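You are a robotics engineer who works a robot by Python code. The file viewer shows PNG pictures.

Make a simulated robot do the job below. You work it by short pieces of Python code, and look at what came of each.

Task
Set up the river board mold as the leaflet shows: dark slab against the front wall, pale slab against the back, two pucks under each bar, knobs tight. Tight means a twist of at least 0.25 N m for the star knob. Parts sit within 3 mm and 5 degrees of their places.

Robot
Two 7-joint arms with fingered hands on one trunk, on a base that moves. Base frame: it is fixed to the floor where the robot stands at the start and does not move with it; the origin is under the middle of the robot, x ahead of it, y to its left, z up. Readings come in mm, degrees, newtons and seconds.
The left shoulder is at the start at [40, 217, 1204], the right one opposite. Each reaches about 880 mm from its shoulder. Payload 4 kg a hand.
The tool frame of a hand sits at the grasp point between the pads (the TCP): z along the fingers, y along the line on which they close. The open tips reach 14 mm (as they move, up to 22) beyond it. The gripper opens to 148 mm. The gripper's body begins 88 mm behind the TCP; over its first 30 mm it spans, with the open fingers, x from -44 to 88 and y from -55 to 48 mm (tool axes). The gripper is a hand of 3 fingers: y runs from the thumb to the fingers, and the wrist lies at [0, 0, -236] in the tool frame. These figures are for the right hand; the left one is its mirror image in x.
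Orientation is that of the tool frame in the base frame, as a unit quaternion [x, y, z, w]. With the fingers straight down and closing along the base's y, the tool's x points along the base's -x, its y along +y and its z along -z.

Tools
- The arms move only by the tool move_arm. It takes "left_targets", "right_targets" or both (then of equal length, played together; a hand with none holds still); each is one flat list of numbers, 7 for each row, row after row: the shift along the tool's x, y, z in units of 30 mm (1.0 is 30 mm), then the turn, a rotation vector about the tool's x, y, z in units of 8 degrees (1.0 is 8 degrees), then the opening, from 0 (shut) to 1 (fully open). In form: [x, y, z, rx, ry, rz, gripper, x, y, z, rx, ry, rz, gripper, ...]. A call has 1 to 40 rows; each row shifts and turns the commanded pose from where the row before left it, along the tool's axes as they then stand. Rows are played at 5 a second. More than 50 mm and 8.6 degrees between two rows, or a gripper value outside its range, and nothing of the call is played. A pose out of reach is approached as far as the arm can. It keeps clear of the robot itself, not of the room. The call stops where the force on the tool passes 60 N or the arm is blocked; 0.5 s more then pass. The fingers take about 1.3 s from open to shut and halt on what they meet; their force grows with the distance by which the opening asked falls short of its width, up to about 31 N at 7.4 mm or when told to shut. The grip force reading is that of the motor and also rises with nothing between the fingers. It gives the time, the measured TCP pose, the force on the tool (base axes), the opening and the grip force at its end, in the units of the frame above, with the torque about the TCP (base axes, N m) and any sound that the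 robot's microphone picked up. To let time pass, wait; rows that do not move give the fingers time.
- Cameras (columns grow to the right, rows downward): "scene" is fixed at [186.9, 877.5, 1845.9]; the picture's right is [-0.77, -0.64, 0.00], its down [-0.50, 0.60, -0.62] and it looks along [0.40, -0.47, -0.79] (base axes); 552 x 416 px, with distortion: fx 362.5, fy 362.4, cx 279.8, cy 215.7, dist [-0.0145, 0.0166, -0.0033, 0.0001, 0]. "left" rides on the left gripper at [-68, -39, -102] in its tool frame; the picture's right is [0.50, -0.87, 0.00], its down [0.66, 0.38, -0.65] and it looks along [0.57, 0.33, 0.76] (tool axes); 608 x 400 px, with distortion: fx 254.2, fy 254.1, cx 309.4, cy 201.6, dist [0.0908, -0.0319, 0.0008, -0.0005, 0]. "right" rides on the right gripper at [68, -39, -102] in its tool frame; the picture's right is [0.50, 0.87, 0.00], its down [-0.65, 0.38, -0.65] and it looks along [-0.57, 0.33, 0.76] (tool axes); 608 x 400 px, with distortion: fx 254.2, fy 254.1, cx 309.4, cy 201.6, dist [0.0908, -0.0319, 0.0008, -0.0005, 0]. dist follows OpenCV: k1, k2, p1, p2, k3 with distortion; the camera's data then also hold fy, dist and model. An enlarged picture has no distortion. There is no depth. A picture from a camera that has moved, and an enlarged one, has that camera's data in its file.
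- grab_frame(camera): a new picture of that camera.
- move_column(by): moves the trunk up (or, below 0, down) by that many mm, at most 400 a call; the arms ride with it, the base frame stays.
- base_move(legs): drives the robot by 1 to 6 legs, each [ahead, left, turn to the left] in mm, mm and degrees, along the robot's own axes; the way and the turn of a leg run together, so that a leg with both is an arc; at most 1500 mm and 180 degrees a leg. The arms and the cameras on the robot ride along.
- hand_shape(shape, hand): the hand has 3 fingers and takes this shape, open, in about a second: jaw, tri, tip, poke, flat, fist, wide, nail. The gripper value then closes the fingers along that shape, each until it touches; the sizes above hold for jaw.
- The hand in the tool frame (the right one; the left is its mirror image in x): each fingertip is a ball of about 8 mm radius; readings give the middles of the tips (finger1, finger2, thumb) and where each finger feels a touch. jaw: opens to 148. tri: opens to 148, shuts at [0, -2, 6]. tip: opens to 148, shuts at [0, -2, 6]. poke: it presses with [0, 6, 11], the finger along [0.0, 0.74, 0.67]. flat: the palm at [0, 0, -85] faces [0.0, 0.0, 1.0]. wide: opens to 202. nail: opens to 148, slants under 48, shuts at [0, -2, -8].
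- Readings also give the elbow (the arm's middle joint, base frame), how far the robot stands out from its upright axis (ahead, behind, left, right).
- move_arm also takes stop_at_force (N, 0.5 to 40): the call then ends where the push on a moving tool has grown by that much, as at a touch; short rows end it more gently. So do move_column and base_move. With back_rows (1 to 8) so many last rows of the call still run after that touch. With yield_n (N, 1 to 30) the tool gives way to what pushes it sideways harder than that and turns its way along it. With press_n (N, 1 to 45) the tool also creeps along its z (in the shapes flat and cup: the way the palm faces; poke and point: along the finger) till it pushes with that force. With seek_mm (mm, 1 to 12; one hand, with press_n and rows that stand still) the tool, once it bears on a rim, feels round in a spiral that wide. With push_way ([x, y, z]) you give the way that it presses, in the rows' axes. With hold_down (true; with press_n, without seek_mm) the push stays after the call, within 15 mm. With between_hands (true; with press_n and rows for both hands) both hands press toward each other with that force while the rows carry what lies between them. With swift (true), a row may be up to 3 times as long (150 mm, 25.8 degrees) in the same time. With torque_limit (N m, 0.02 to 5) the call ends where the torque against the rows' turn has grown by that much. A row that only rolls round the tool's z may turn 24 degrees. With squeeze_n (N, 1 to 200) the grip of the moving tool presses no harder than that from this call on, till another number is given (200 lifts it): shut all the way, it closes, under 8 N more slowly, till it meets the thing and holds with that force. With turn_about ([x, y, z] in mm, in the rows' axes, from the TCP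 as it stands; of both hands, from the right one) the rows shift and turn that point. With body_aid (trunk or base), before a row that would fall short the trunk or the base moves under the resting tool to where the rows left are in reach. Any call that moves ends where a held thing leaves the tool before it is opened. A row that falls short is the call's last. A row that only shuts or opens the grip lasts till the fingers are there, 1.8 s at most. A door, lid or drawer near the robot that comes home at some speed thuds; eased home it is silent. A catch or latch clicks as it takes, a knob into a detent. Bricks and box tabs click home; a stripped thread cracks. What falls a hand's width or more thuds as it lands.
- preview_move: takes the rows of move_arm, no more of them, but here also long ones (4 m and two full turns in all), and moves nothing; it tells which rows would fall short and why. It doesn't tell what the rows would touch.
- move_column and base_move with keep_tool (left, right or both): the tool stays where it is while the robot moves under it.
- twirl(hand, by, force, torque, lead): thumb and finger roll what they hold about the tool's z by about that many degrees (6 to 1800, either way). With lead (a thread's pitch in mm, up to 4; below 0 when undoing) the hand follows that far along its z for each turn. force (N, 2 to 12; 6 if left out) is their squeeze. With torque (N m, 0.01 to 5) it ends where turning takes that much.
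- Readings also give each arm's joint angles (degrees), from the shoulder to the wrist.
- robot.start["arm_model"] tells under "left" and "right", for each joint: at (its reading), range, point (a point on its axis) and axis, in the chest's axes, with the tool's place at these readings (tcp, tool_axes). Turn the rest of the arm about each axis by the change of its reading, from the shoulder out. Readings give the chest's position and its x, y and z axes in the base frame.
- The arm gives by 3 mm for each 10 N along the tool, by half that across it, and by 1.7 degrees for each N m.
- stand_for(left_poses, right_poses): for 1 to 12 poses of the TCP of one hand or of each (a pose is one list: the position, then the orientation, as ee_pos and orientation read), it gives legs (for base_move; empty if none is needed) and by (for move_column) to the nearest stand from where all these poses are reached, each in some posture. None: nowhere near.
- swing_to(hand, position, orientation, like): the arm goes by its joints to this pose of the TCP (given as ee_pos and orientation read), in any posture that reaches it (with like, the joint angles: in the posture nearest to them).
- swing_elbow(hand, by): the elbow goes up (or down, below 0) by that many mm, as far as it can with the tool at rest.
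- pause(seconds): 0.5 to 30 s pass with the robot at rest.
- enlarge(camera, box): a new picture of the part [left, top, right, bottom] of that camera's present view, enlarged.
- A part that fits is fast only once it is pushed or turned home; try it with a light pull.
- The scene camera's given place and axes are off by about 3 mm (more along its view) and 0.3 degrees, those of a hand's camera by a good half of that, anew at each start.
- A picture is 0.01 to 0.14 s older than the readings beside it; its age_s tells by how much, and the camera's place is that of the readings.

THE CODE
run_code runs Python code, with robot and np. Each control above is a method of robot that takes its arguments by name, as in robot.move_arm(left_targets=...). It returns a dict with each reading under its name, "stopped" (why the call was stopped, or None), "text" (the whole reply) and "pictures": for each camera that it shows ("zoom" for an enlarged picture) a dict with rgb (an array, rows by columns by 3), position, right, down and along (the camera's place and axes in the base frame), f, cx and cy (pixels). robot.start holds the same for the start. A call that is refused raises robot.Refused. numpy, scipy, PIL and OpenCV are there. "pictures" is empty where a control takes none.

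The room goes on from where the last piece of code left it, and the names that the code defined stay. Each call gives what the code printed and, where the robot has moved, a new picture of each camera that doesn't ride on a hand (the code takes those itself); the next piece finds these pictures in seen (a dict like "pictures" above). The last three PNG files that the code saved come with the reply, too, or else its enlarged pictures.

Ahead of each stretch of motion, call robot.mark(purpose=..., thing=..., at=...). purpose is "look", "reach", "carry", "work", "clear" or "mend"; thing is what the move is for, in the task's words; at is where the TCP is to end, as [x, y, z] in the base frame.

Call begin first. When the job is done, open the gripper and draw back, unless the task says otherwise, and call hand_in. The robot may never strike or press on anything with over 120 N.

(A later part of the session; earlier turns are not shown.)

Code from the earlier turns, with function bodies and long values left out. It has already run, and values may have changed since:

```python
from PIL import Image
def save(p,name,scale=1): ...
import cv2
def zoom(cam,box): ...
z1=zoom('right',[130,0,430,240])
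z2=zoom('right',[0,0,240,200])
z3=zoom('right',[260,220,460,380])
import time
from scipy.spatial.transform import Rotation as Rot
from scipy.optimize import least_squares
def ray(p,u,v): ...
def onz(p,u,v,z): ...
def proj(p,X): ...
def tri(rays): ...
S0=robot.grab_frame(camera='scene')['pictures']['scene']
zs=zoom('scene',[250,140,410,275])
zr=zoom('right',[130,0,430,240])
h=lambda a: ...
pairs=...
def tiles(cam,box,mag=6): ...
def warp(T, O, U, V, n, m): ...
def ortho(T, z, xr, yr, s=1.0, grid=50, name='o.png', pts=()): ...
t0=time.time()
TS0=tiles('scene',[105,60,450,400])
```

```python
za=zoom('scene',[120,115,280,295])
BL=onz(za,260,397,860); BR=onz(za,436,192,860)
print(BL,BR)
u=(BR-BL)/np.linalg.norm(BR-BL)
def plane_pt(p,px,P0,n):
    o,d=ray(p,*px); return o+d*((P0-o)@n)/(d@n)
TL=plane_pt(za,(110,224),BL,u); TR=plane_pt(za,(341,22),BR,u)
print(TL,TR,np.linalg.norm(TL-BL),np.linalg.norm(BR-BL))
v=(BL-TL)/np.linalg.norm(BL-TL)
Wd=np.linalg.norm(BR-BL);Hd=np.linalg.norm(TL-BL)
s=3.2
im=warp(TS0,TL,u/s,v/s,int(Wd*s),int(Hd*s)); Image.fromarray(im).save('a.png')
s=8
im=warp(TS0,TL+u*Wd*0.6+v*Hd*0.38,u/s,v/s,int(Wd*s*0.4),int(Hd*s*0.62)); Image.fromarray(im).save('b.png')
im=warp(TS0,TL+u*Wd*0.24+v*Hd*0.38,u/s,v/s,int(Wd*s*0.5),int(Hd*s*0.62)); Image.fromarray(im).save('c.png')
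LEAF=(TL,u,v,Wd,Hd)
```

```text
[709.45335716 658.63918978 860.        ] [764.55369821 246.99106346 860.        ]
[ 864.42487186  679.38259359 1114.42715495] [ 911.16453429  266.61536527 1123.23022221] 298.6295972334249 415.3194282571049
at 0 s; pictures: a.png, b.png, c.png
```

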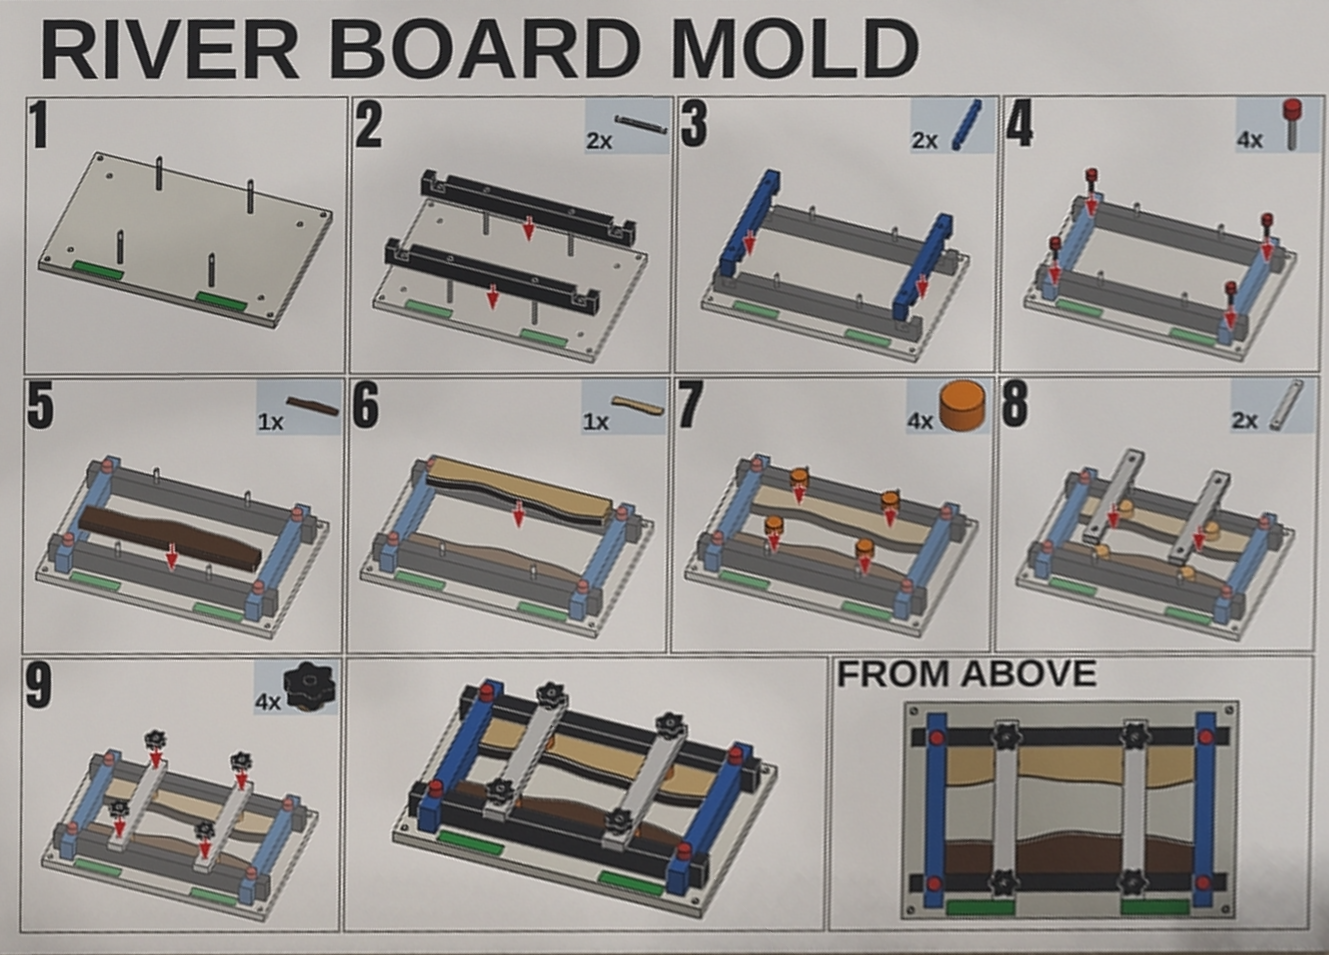

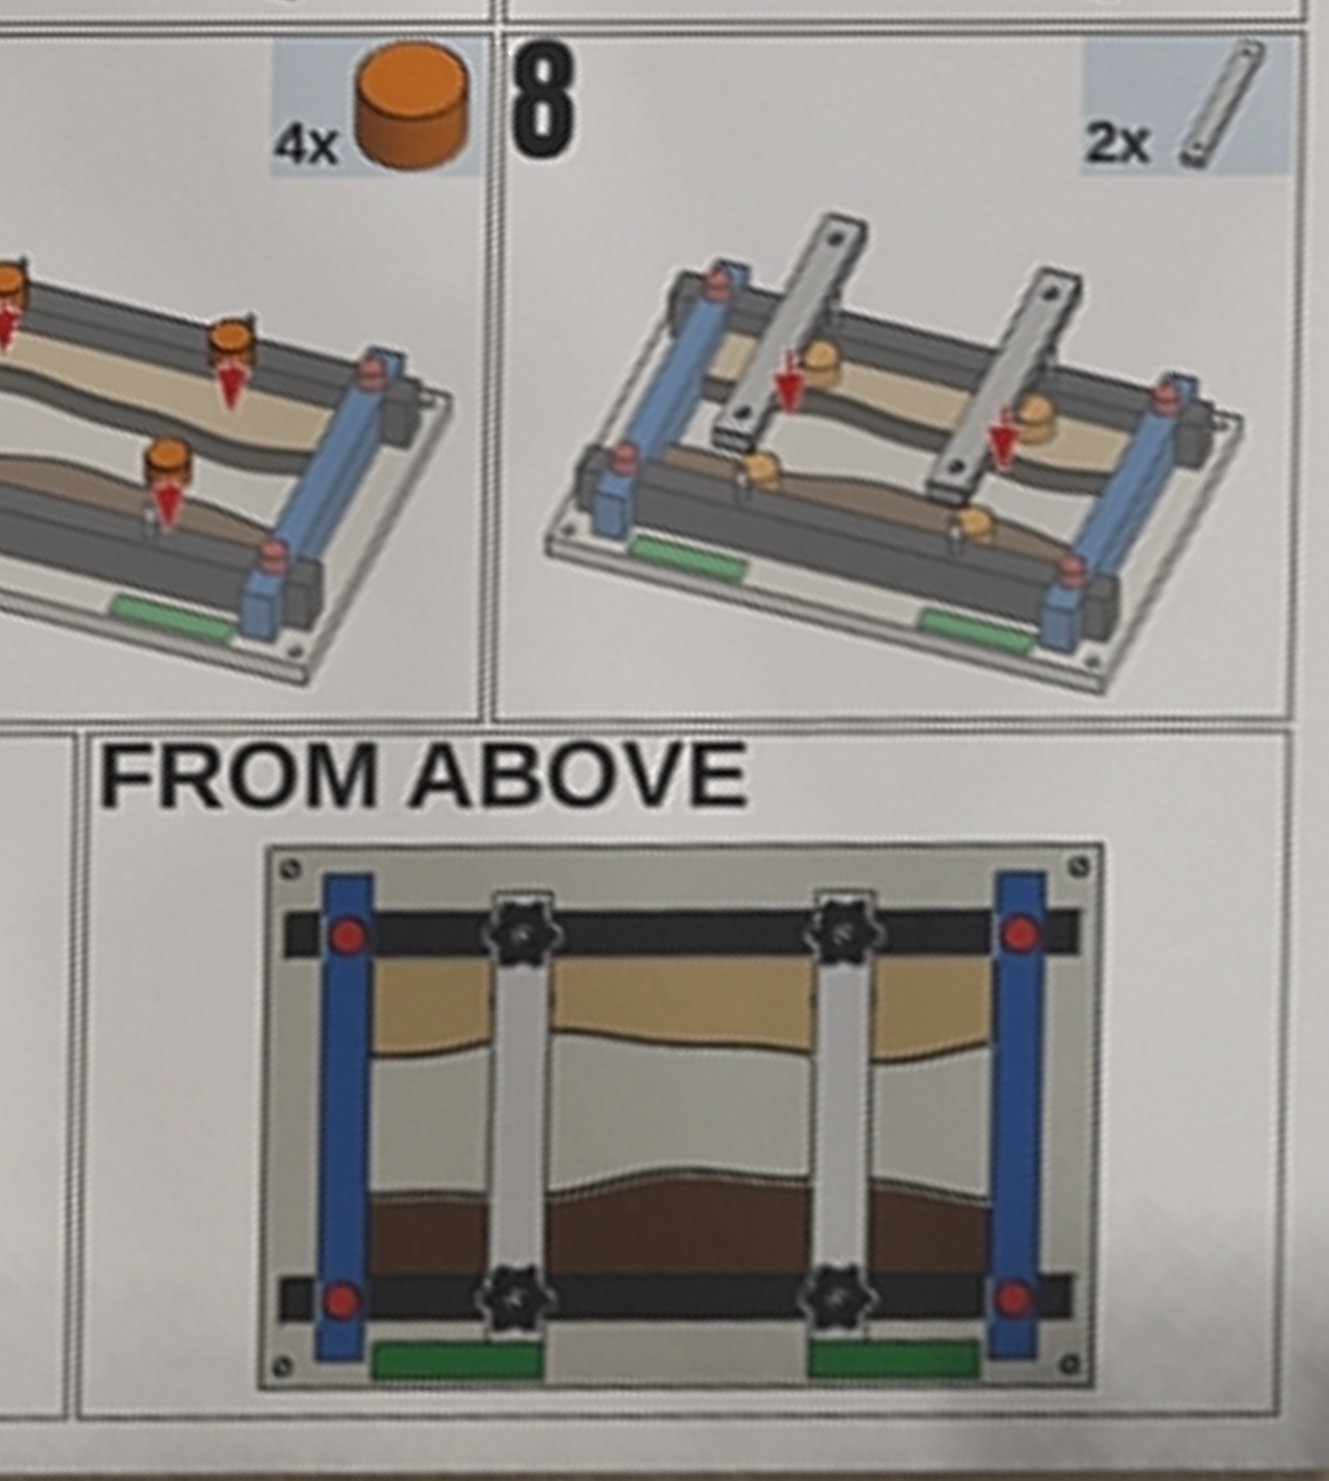

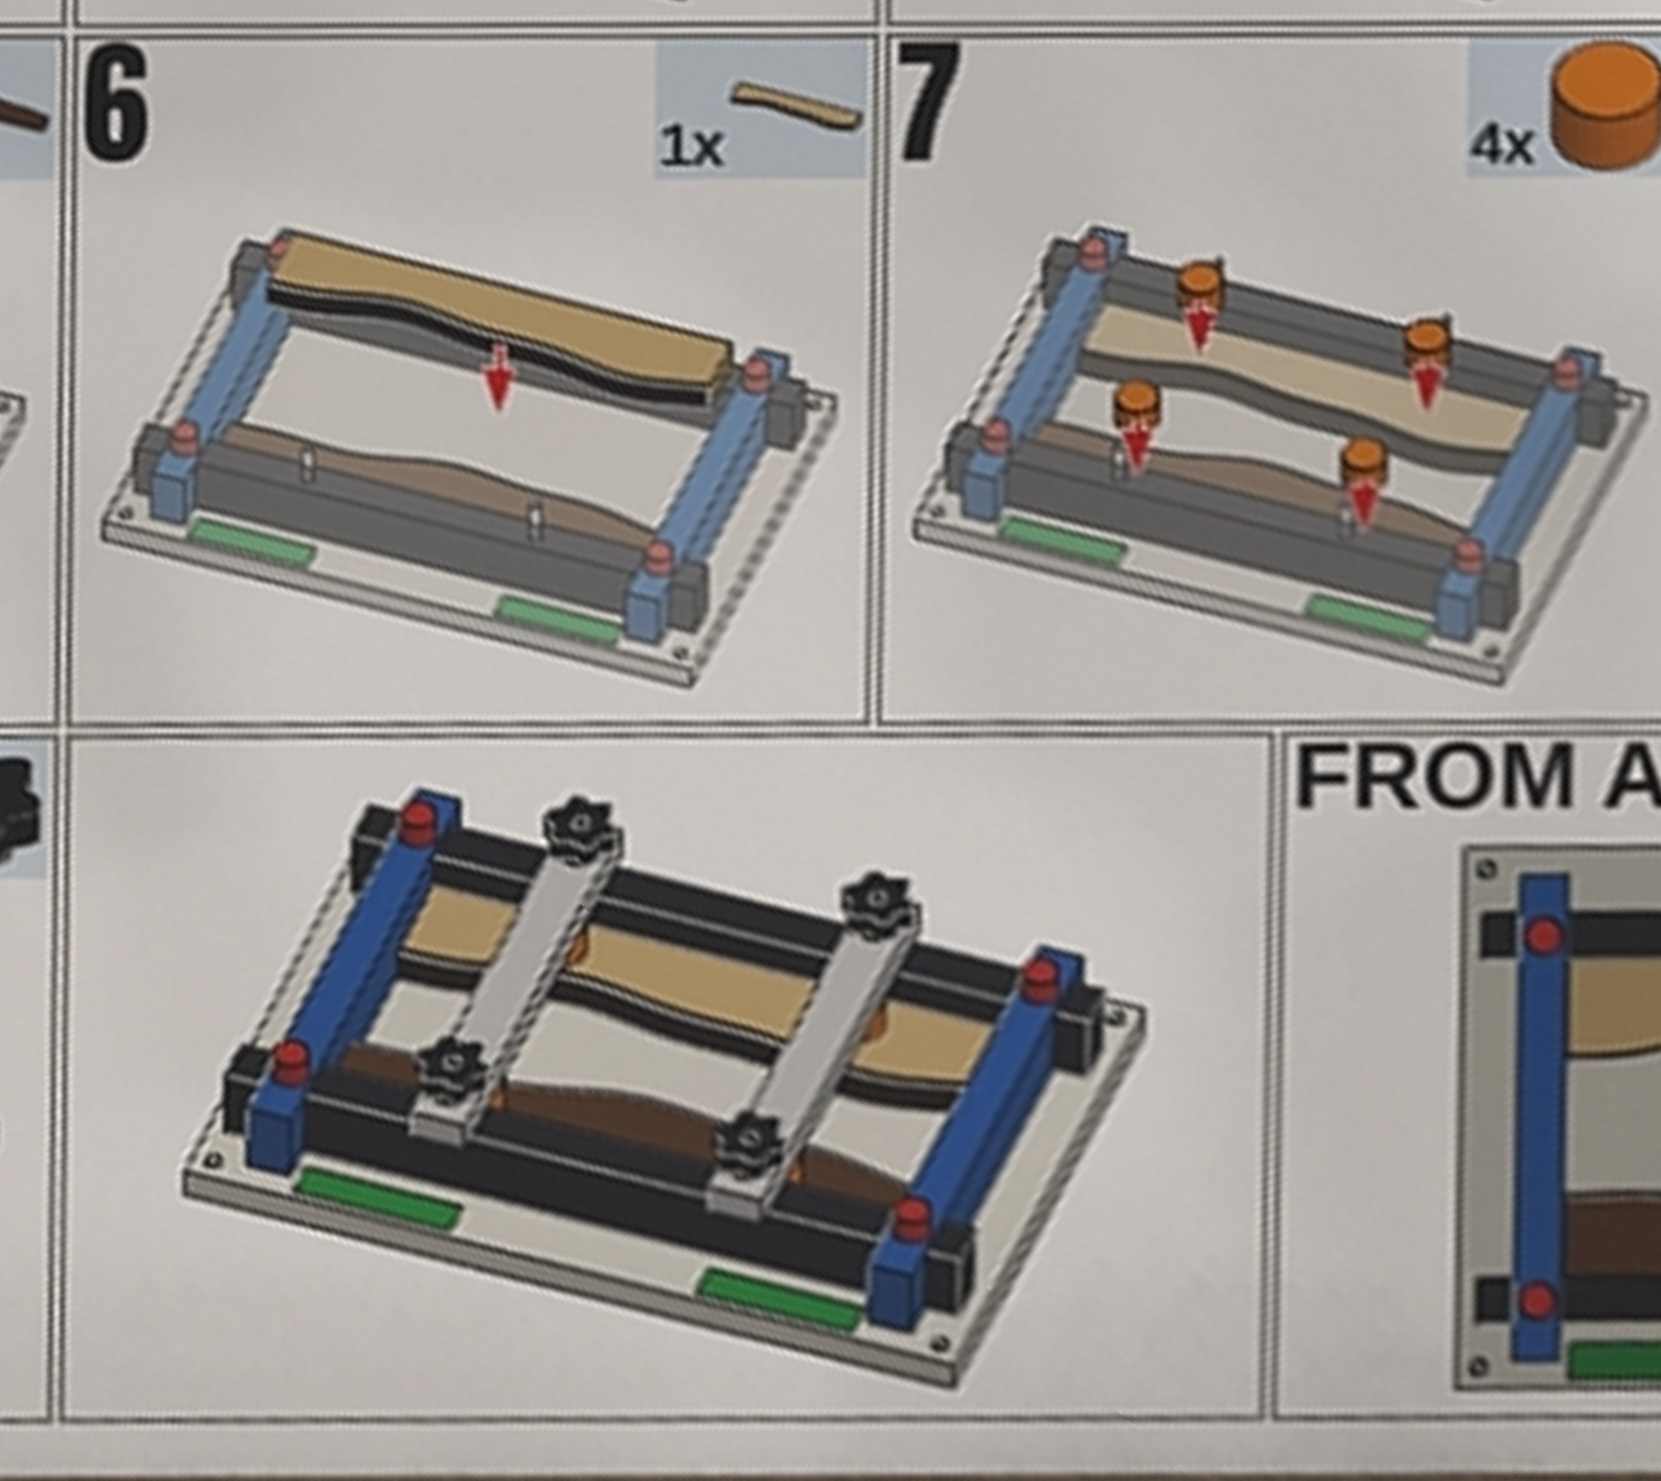

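```python
TR0=tiles('right',[0,0,480,280]); print(len(TR0))
im=ortho(TR0,875,(370,800),(-150,350),2.6,name='a.png')
save(zoom('right',[205,60,275,110]),'b.png',2)
save(zoom('scene',[290,150,345,210]),'c.png',2)
```

```text
30
at 0 s; pictures: a.png, b.png, c.png
```

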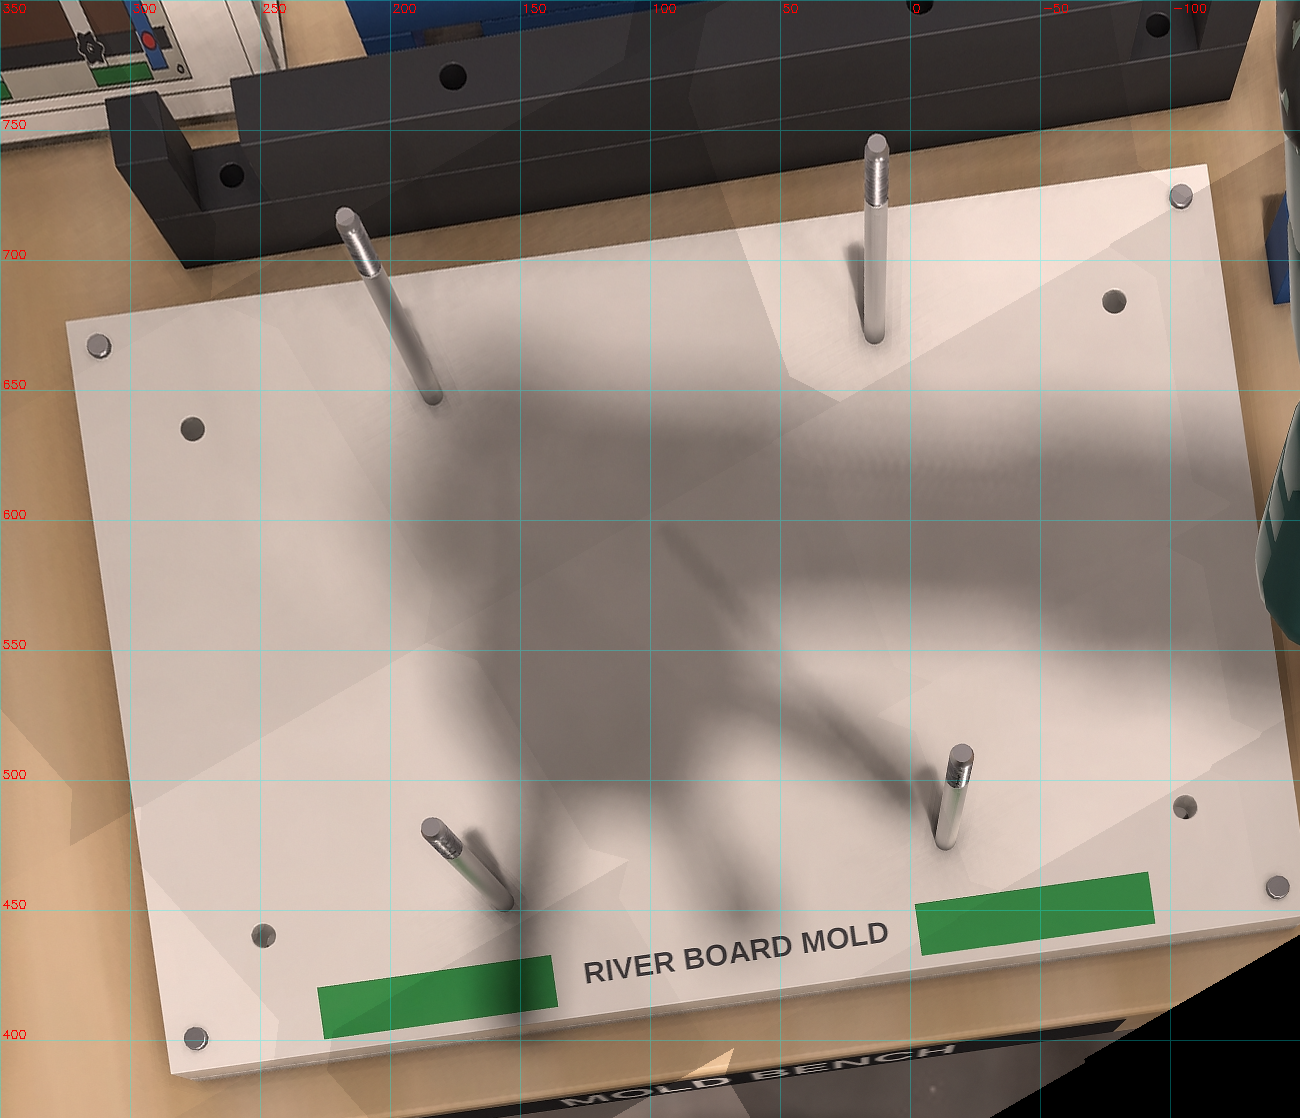

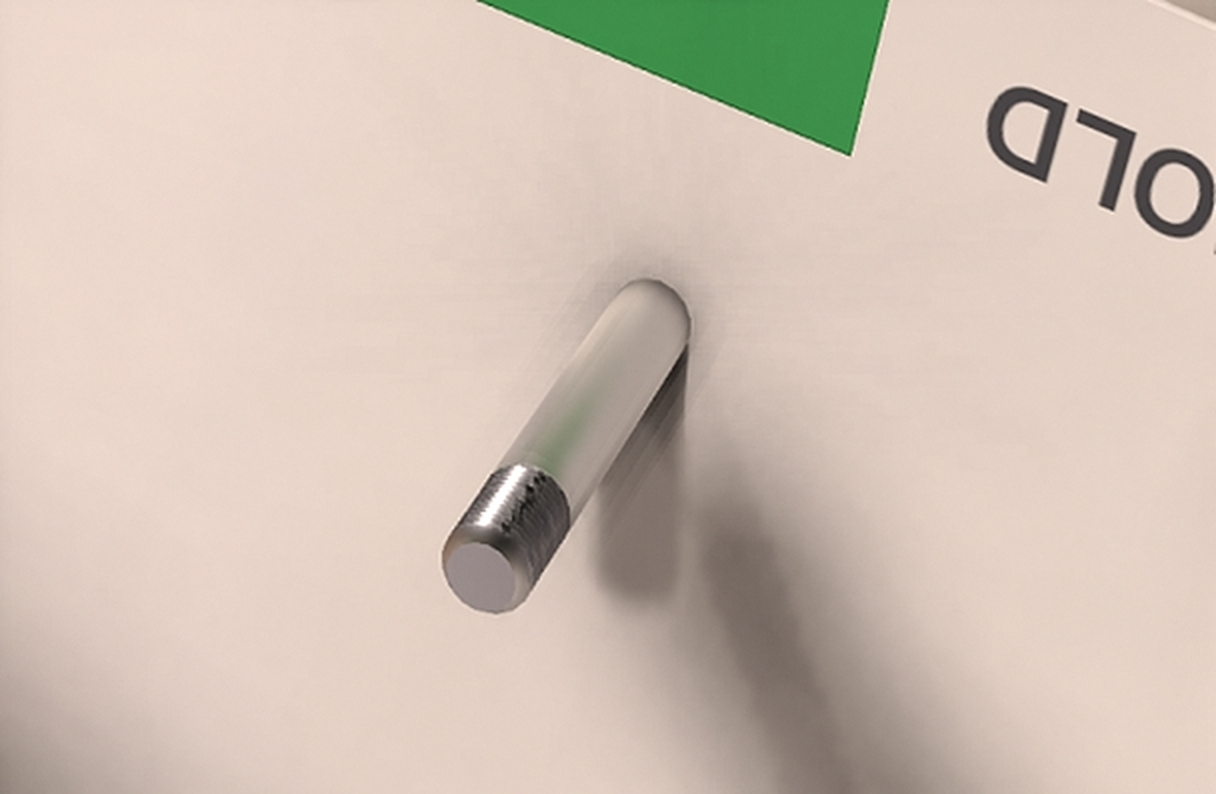

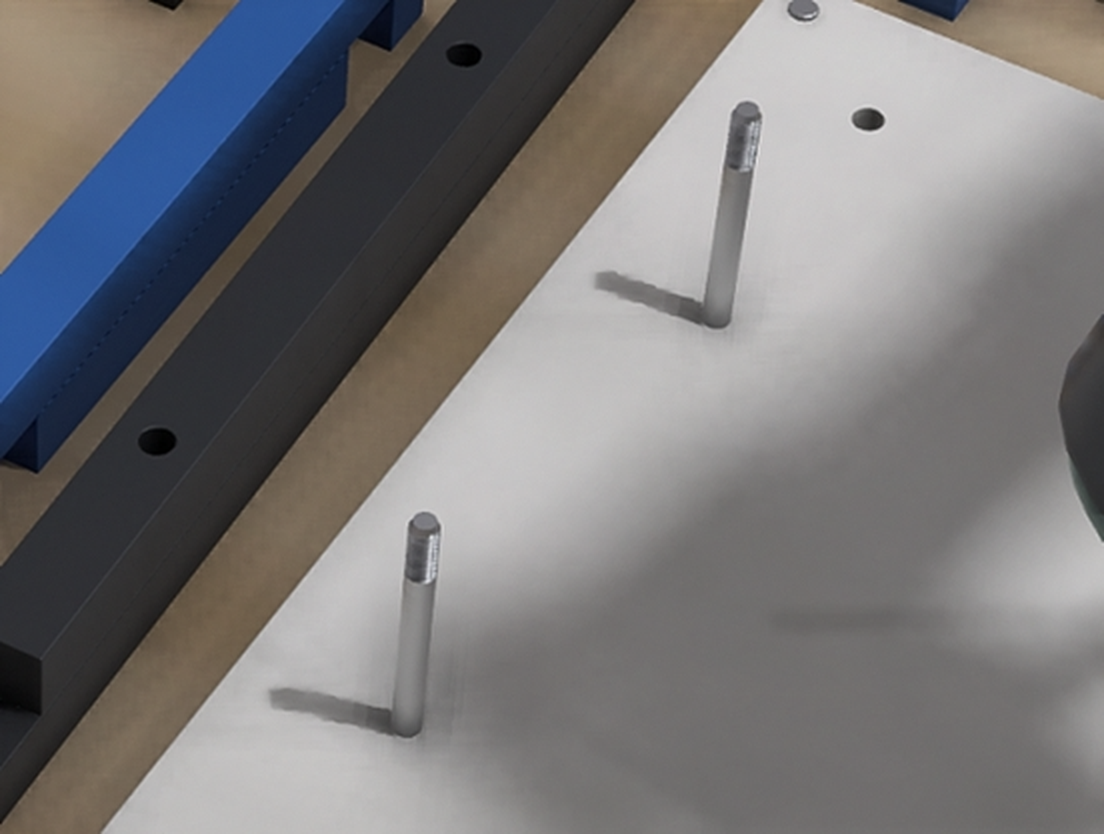

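```python
from scipy.ndimage import map_coordinates,gaussian_filter
def circ(T,c,r,sign=0,rng=2.0,s=12,it=2,arc=None,chan=None):
    c=np.array(c,float); R=r+rng+3
    for k in range(it):
        n=int(2*R*s); O=c+np.array([R,R,0])
        im=warp(T,O,[0,-1/s,0],[-1/s,0,0],n,n)
        g=im.astype(float)
        g=np.stack([gaussian_filter(g[...,i],1.5) for i in range(3)],-1)
        th=np.radians(np.arange(0,360,4)) if arc is None else np.radians(np.arange(arc[0],arc[1],3))
        rr=np.arange(max(0.5,r-rng),r+rng,0.04)
        dx=np.cos(th)[:,None]*rr; dy=np.sin(th)[:,None]*rr
        P=np.stack([map_coordinates(g[...,i],[(R-dx)*s,(R-dy)*s],order=1) for i in range(3)],-1)
        G=np.gradient(P,axis=1)
        G=np.linalg.norm(G,axis=-1) if sign==0 else sign*(G.sum(-1) if chan is None else G@np.array(chan))
        j=G.argmax(1); pts=np.stack([np.cos(th)*rr[j],np.sin(th)*rr[j]],1)
        f=least_squares(lambda q:np.hypot(pts[:,0]-q[0],pts[:,1]-q[1])-q[2],[0,0,r],loss='cauchy',f_scale=0.1)
        res=np.median(np.abs(f.fun)); q=f.x
        dbg=im.copy(); cv2.circle(dbg,(int((R-q[1])*s*16),int((R-q[0])*s*16)),int(q[2]*s*16),(255,0,255),1,cv2.LINE_AA,4)
        c=c+np.array([q[0],q[1],0]); r=q[2]; rng=max(0.7,rng/2)
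    DBG.append(cv2.resize(dbg,(200,200)))
    return c,r,res
DBG=[]
def showdbg(name='d.png',w=6):
    global DBG
    L=DBG+[np.zeros((200,200,3),np.uint8)]*(-len(DBG)%w)
    Image.fromarray(np.vstack([np.hstack(L[i:i+w]) for i in range(0,len(L),w)])).save(name); DBG=[]
def px2(xr,yr,s,i,j,z): return np.array([xr[1]-j/s,yr[1]-i/s,z])
def relift(T,X,z):
    o=np.array(T[0]['position']); X=np.array(X,float); return o+(X-o)*(z-o[2])/(X[2]-o[2])
obsR={};obsS={}
for k,(i,j,z,r,sg) in {'hBL':(192,429,875,4.6,1),'hFL':(263,935,875,4.6,1),'hBR':(1114,301,875,4.6,1),'hFR':(1184,807,875,4.6,1),
  'tBL':(345,216,950,3,0),'tBR':(877,143,950,3,0),'tFL':(431,827,950,3,0),'tFR':(962,753,950,3,0),'w1L':(453,76,900,4.8,1)}.items():
    X=relift(TR0,px2((370,800),(-150,350),2.6,i,j,875),z)
    c,r,e=circ(TR0,X,r,sg,rng=1.5 if sg else 0.7); obsR[k]=c; print(k,c.round(2),round(r,2),round(e,3))
for k,(px,z,r,sg) in {'hBL':((326,492),875,4.6,1),'hFL':((650,651),875,4.6,1),'hBR':((614,114),875,4.6,1),'tBL':((417,293),950,3,0),'tBR':((561,111),950,3,0),'tFL':((749,442),950,3,0),'w1L':((298,257),900,4.8,1),'w1R':((434,85),900,4.8,1),'b1L':((215,227),900,4.8,1),'b1R':((379,37),900,4.8,1)}.items():
    X=onz(zs,*h(px),z)
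    c,r,e=circ(TS0,X,r,sg,rng=1.5 if sg else 0.7); obsS[k]=c; print(k,c.round(2),round(r,2),round(e,3))
showdbg()
```

```text
hBL [635.17 276.07 875.  ] 4.65 0.039
hFL [440.28 248.75 875.  ] 4.67 0.039
hBR [684.19 -78.39 875.  ] 4.62 0.038
hFR [ 489.76 -105.63  875.  ] 4.65 0.031
tBL [649.73 184.29 950.  ] 2.99 0.027
tBR [673.28  13.69 950.  ] 3.03 0.02
tFL [453.95 156.84 950.  ] 3.01 0.026
tFR [477.74 -13.77 950.  ] 3.02 0.056
w1L [745.18 167.15 900.  ] 4.9 0.045
hBL [628.59 276.59 875.  ] 4.6 0.054
hFL [435.18 249.87 875.  ] 4.58 0.053
hBR [676.68 -75.26 875.  ] 4.55 0.06
tBL [641.88 183.8  950.  ] 2.92 0.066
tBR [664.27  16.49 950.  ] 3.93 0.271
tFL [448.08 157.71 950.  ] 3.64 0.175
w1L [737.   167.39 900.  ] 4.82 0.096
w1R [ 7.6413e+02 -7.2000e-01  9.0000e+02] 4.81 0.058
b1L [789.85 179.36 900.  ] 4.59 0.067
b1R [818.22 -13.77 900.  ] 4.51 0.091
at 0 s; pictures: d.png
```

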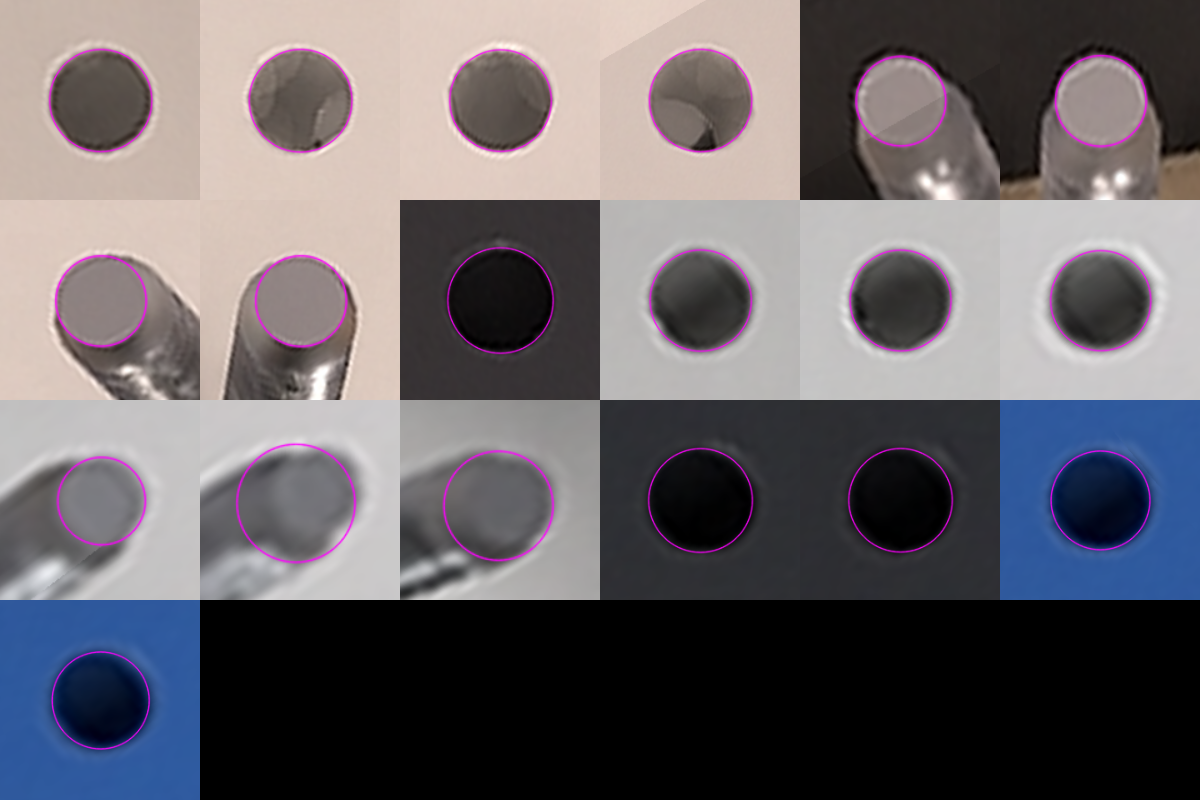

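```python
AM=robot.start['arm_model']
def fk(h_,q,full=False):
    m=AM[h_]; R=np.eye(3); t=np.zeros(3); pts=[];axs=[]
    for i in range(7):
        a=np.array(m['axis'][i],float);a/=np.linalg.norm(a); p=np.array(m['point'][i],float)
        pts.append(R@p+t); axs.append(R@a)
        Ri=Rot.from_rotvec(a*np.radians(q[i]-m['at'][i])).as_matrix()
        t=R@(p-Ri@p)+t; R=R@Ri
    P=R@np.array(m['tcp'])+t; Rt=R@np.array(m['tool_axes']).T
    return (P,Rt,np.array(pts),np.array(axs)) if full else (P,Rt)
for h_ in ('left','right'):
    P,Rt,pts,axs=fk(h_,AM[h_]['at'],True)
    print(h_,np.linalg.norm(pts[3]-pts[1]),np.linalg.norm(pts[5]-pts[3]),np.linalg.norm(P-pts[5]))
    for q in ([0,0,0,0,0,0,0],[90,0,0,0,0,0,0],[0,0,0,90,0,0,0],[0,0,0,90,0,90,0]):
        P,Rt,pts,axs=fk(h_,q,True); print(q,P.round(),pts[3].round(),pts[5].round(),Rt.T.round(2).tolist())
save(zoom('scene',[300,200,552,416]),'a.png',2)
save(zoom('right',[200,0,608,260]),'b.png',2)
save(zoom('left',[300,0,608,200]),'c.png',2)
```

```text
left 366.38953314744134 279.3523581429017 235.70647000029507
[0, 0, 0, 0, 0, 0, 0] [  39.  216. -877.] [  67.  215. -364.] [  38.  216. -642.] [[0.0, 1.0, 0.0], [1.0, -0.0, 0.0], [0.0, 0.0, -1.0]]
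[90, 0, 0, 0, 0, 0, 0] [914. 214.   5.] [400. 214.  33.] [678. 214.   4.] [[0.0, 1.0, 0.0], [-0.0, -0.0, 1.0], [1.0, -0.0, 0.0]]
[0, 0, 0, 90, 0, 0, 0] [ 580.  215. -392.] [  67.  215. -364.] [ 345.  215. -393.] [[0.0, 1.0, 0.0], [-0.0, -0.0, 1.0], [1.0, -0.0, 0.0]]
[0, 0, 0, 90, 0, 90, 0] [ 403.  317. -188.] [  67.  215. -364.] [ 345.  215. -393.] [[0.44, 0.75, -0.5], [-0.87, 0.5, -0.0], [0.25, 0.43, 0.87]]
right 366.4249036296523 279.45983611245464 235.60689718257402
[0, 0, 0, 0, 0, 0, 0] [  39. -217. -878.] [  67. -218. -365.] [  38. -218. -642.] [[0.0, 1.0, 0.0], [1.0, -0.0, 0.0], [0.0, 0.0, -1.0]]
[90, 0, 0, 0, 0, 0, 0] [ 914. -219.    4.] [ 400. -219.   32.] [ 678. -219.    3.] [[-0.0, 1.0, 0.0], [-0.0, -0.0, 1.0], [1.0, 0.0, 0.0]]
[0, 0, 0, 90, 0, 0, 0] [ 580. -218. -392.] [  67. -218. -365.] [ 345. -218. -393.] [[0.0, 1.0, 0.0], [-0.0, -0.0, 1.0], [1.0, -0.0, 0.0]]
[0, 0, 0, 90, 0, 90, 0] [ 403. -321. -189.] [  67. -218. -365.] [ 345. -218. -393.] [[-0.44, 0.75, 0.5], [-0.87, -0.5, -0.0], [0.25, -0.43, 0.87]]
at 0 s; pictures: a.png, b.png, c.png
```

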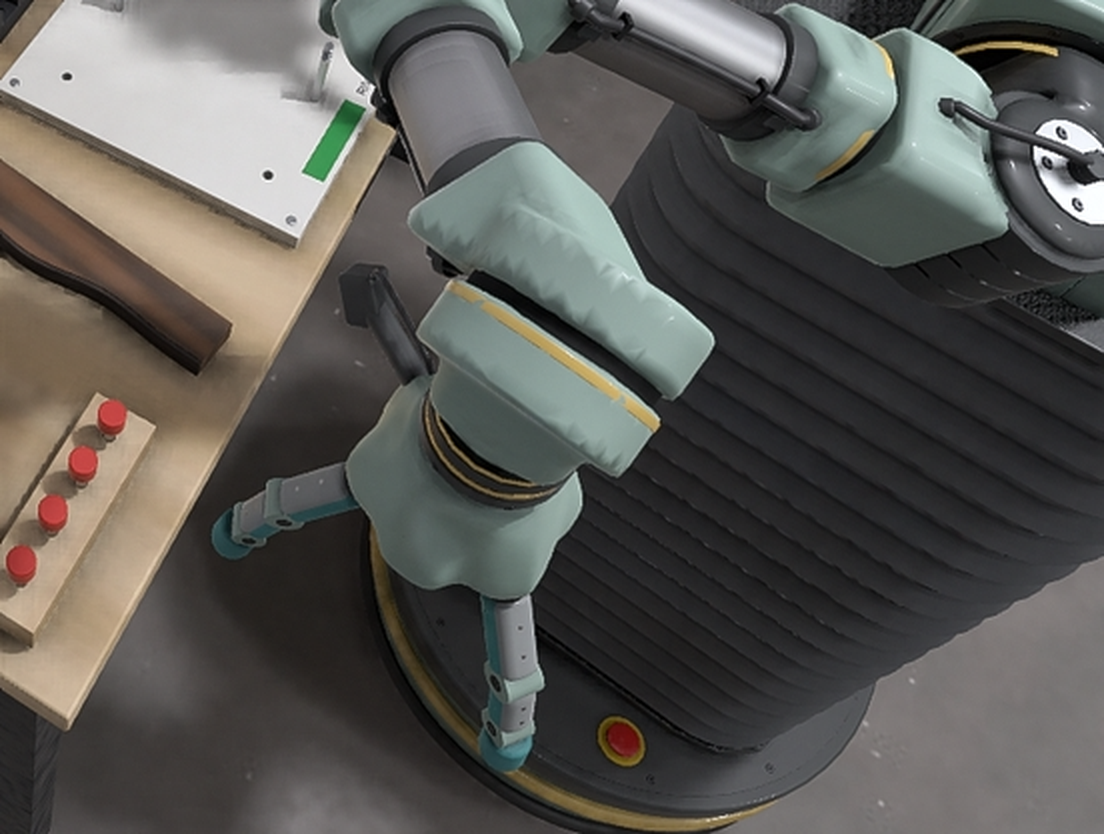

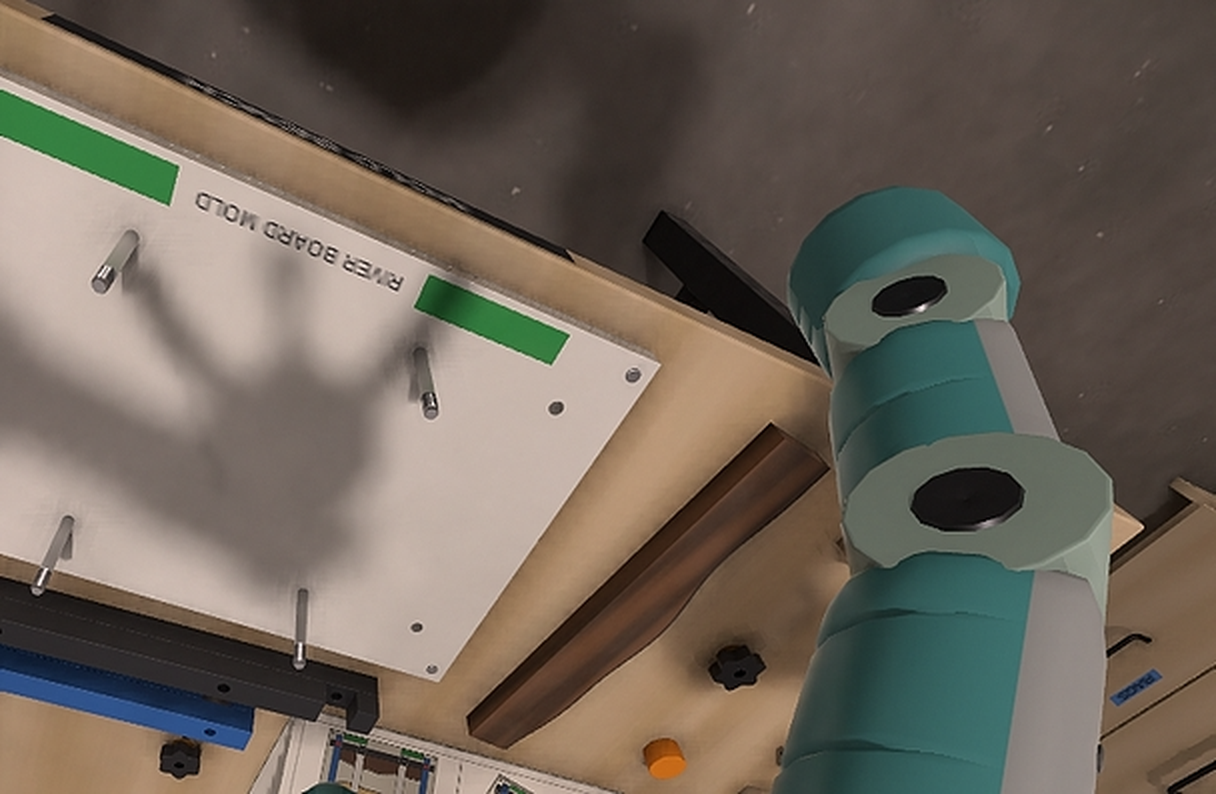

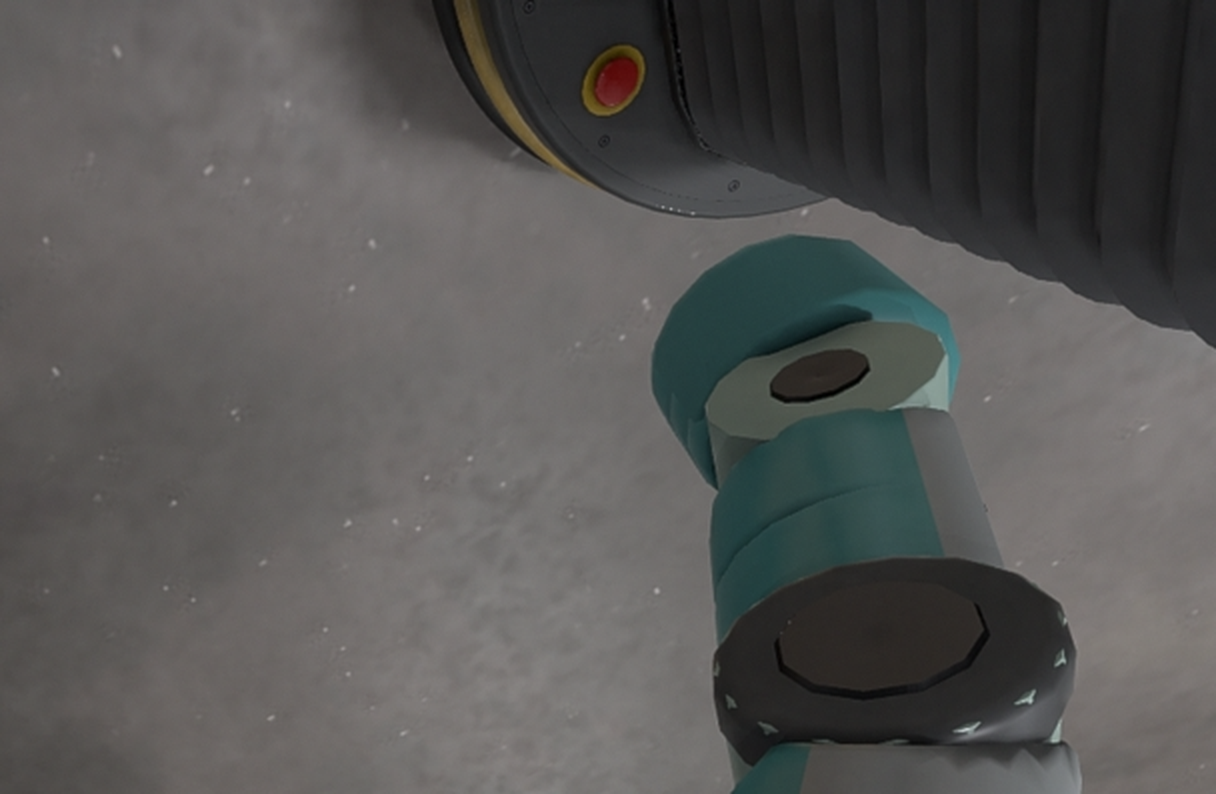

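```python
za=zoom('scene',[300,200,552,416]); zl=zoom('left',[300,0,608,200])
X,e=tri([ray(za,*h((621,741))),ray(zl,*h((614,82)))]); print('estop',X,e)
X2,e=tri([ray(za,*h((752,752))),ray(zl,*h((705,150)))]); print('corner',X2,e)
TSb=tiles('scene',[330,170,552,416],mag=2)
im=ortho(TSb,X[2]-10,(-350,450),(-400,400),1.0,name='a.png')
im=ortho(TSb,860,(-350,450),(-400,400),1.0,name='b.png')
TSr=tiles('scene',[280,70,440,190],mag=6)
im=ortho(TSr,900,(560,960),(-500,0),2.4,name='c.png')
```

```text
estop [-99.50909326 174.60846297 176.86806434] [0.5947906229612916, 0.594790622961273]
corner [-221.00594838   81.56789941  126.58551139] [11.657490387537656, 11.65749038753769]
at 0 s; pictures: a.png, b.png, c.png
```

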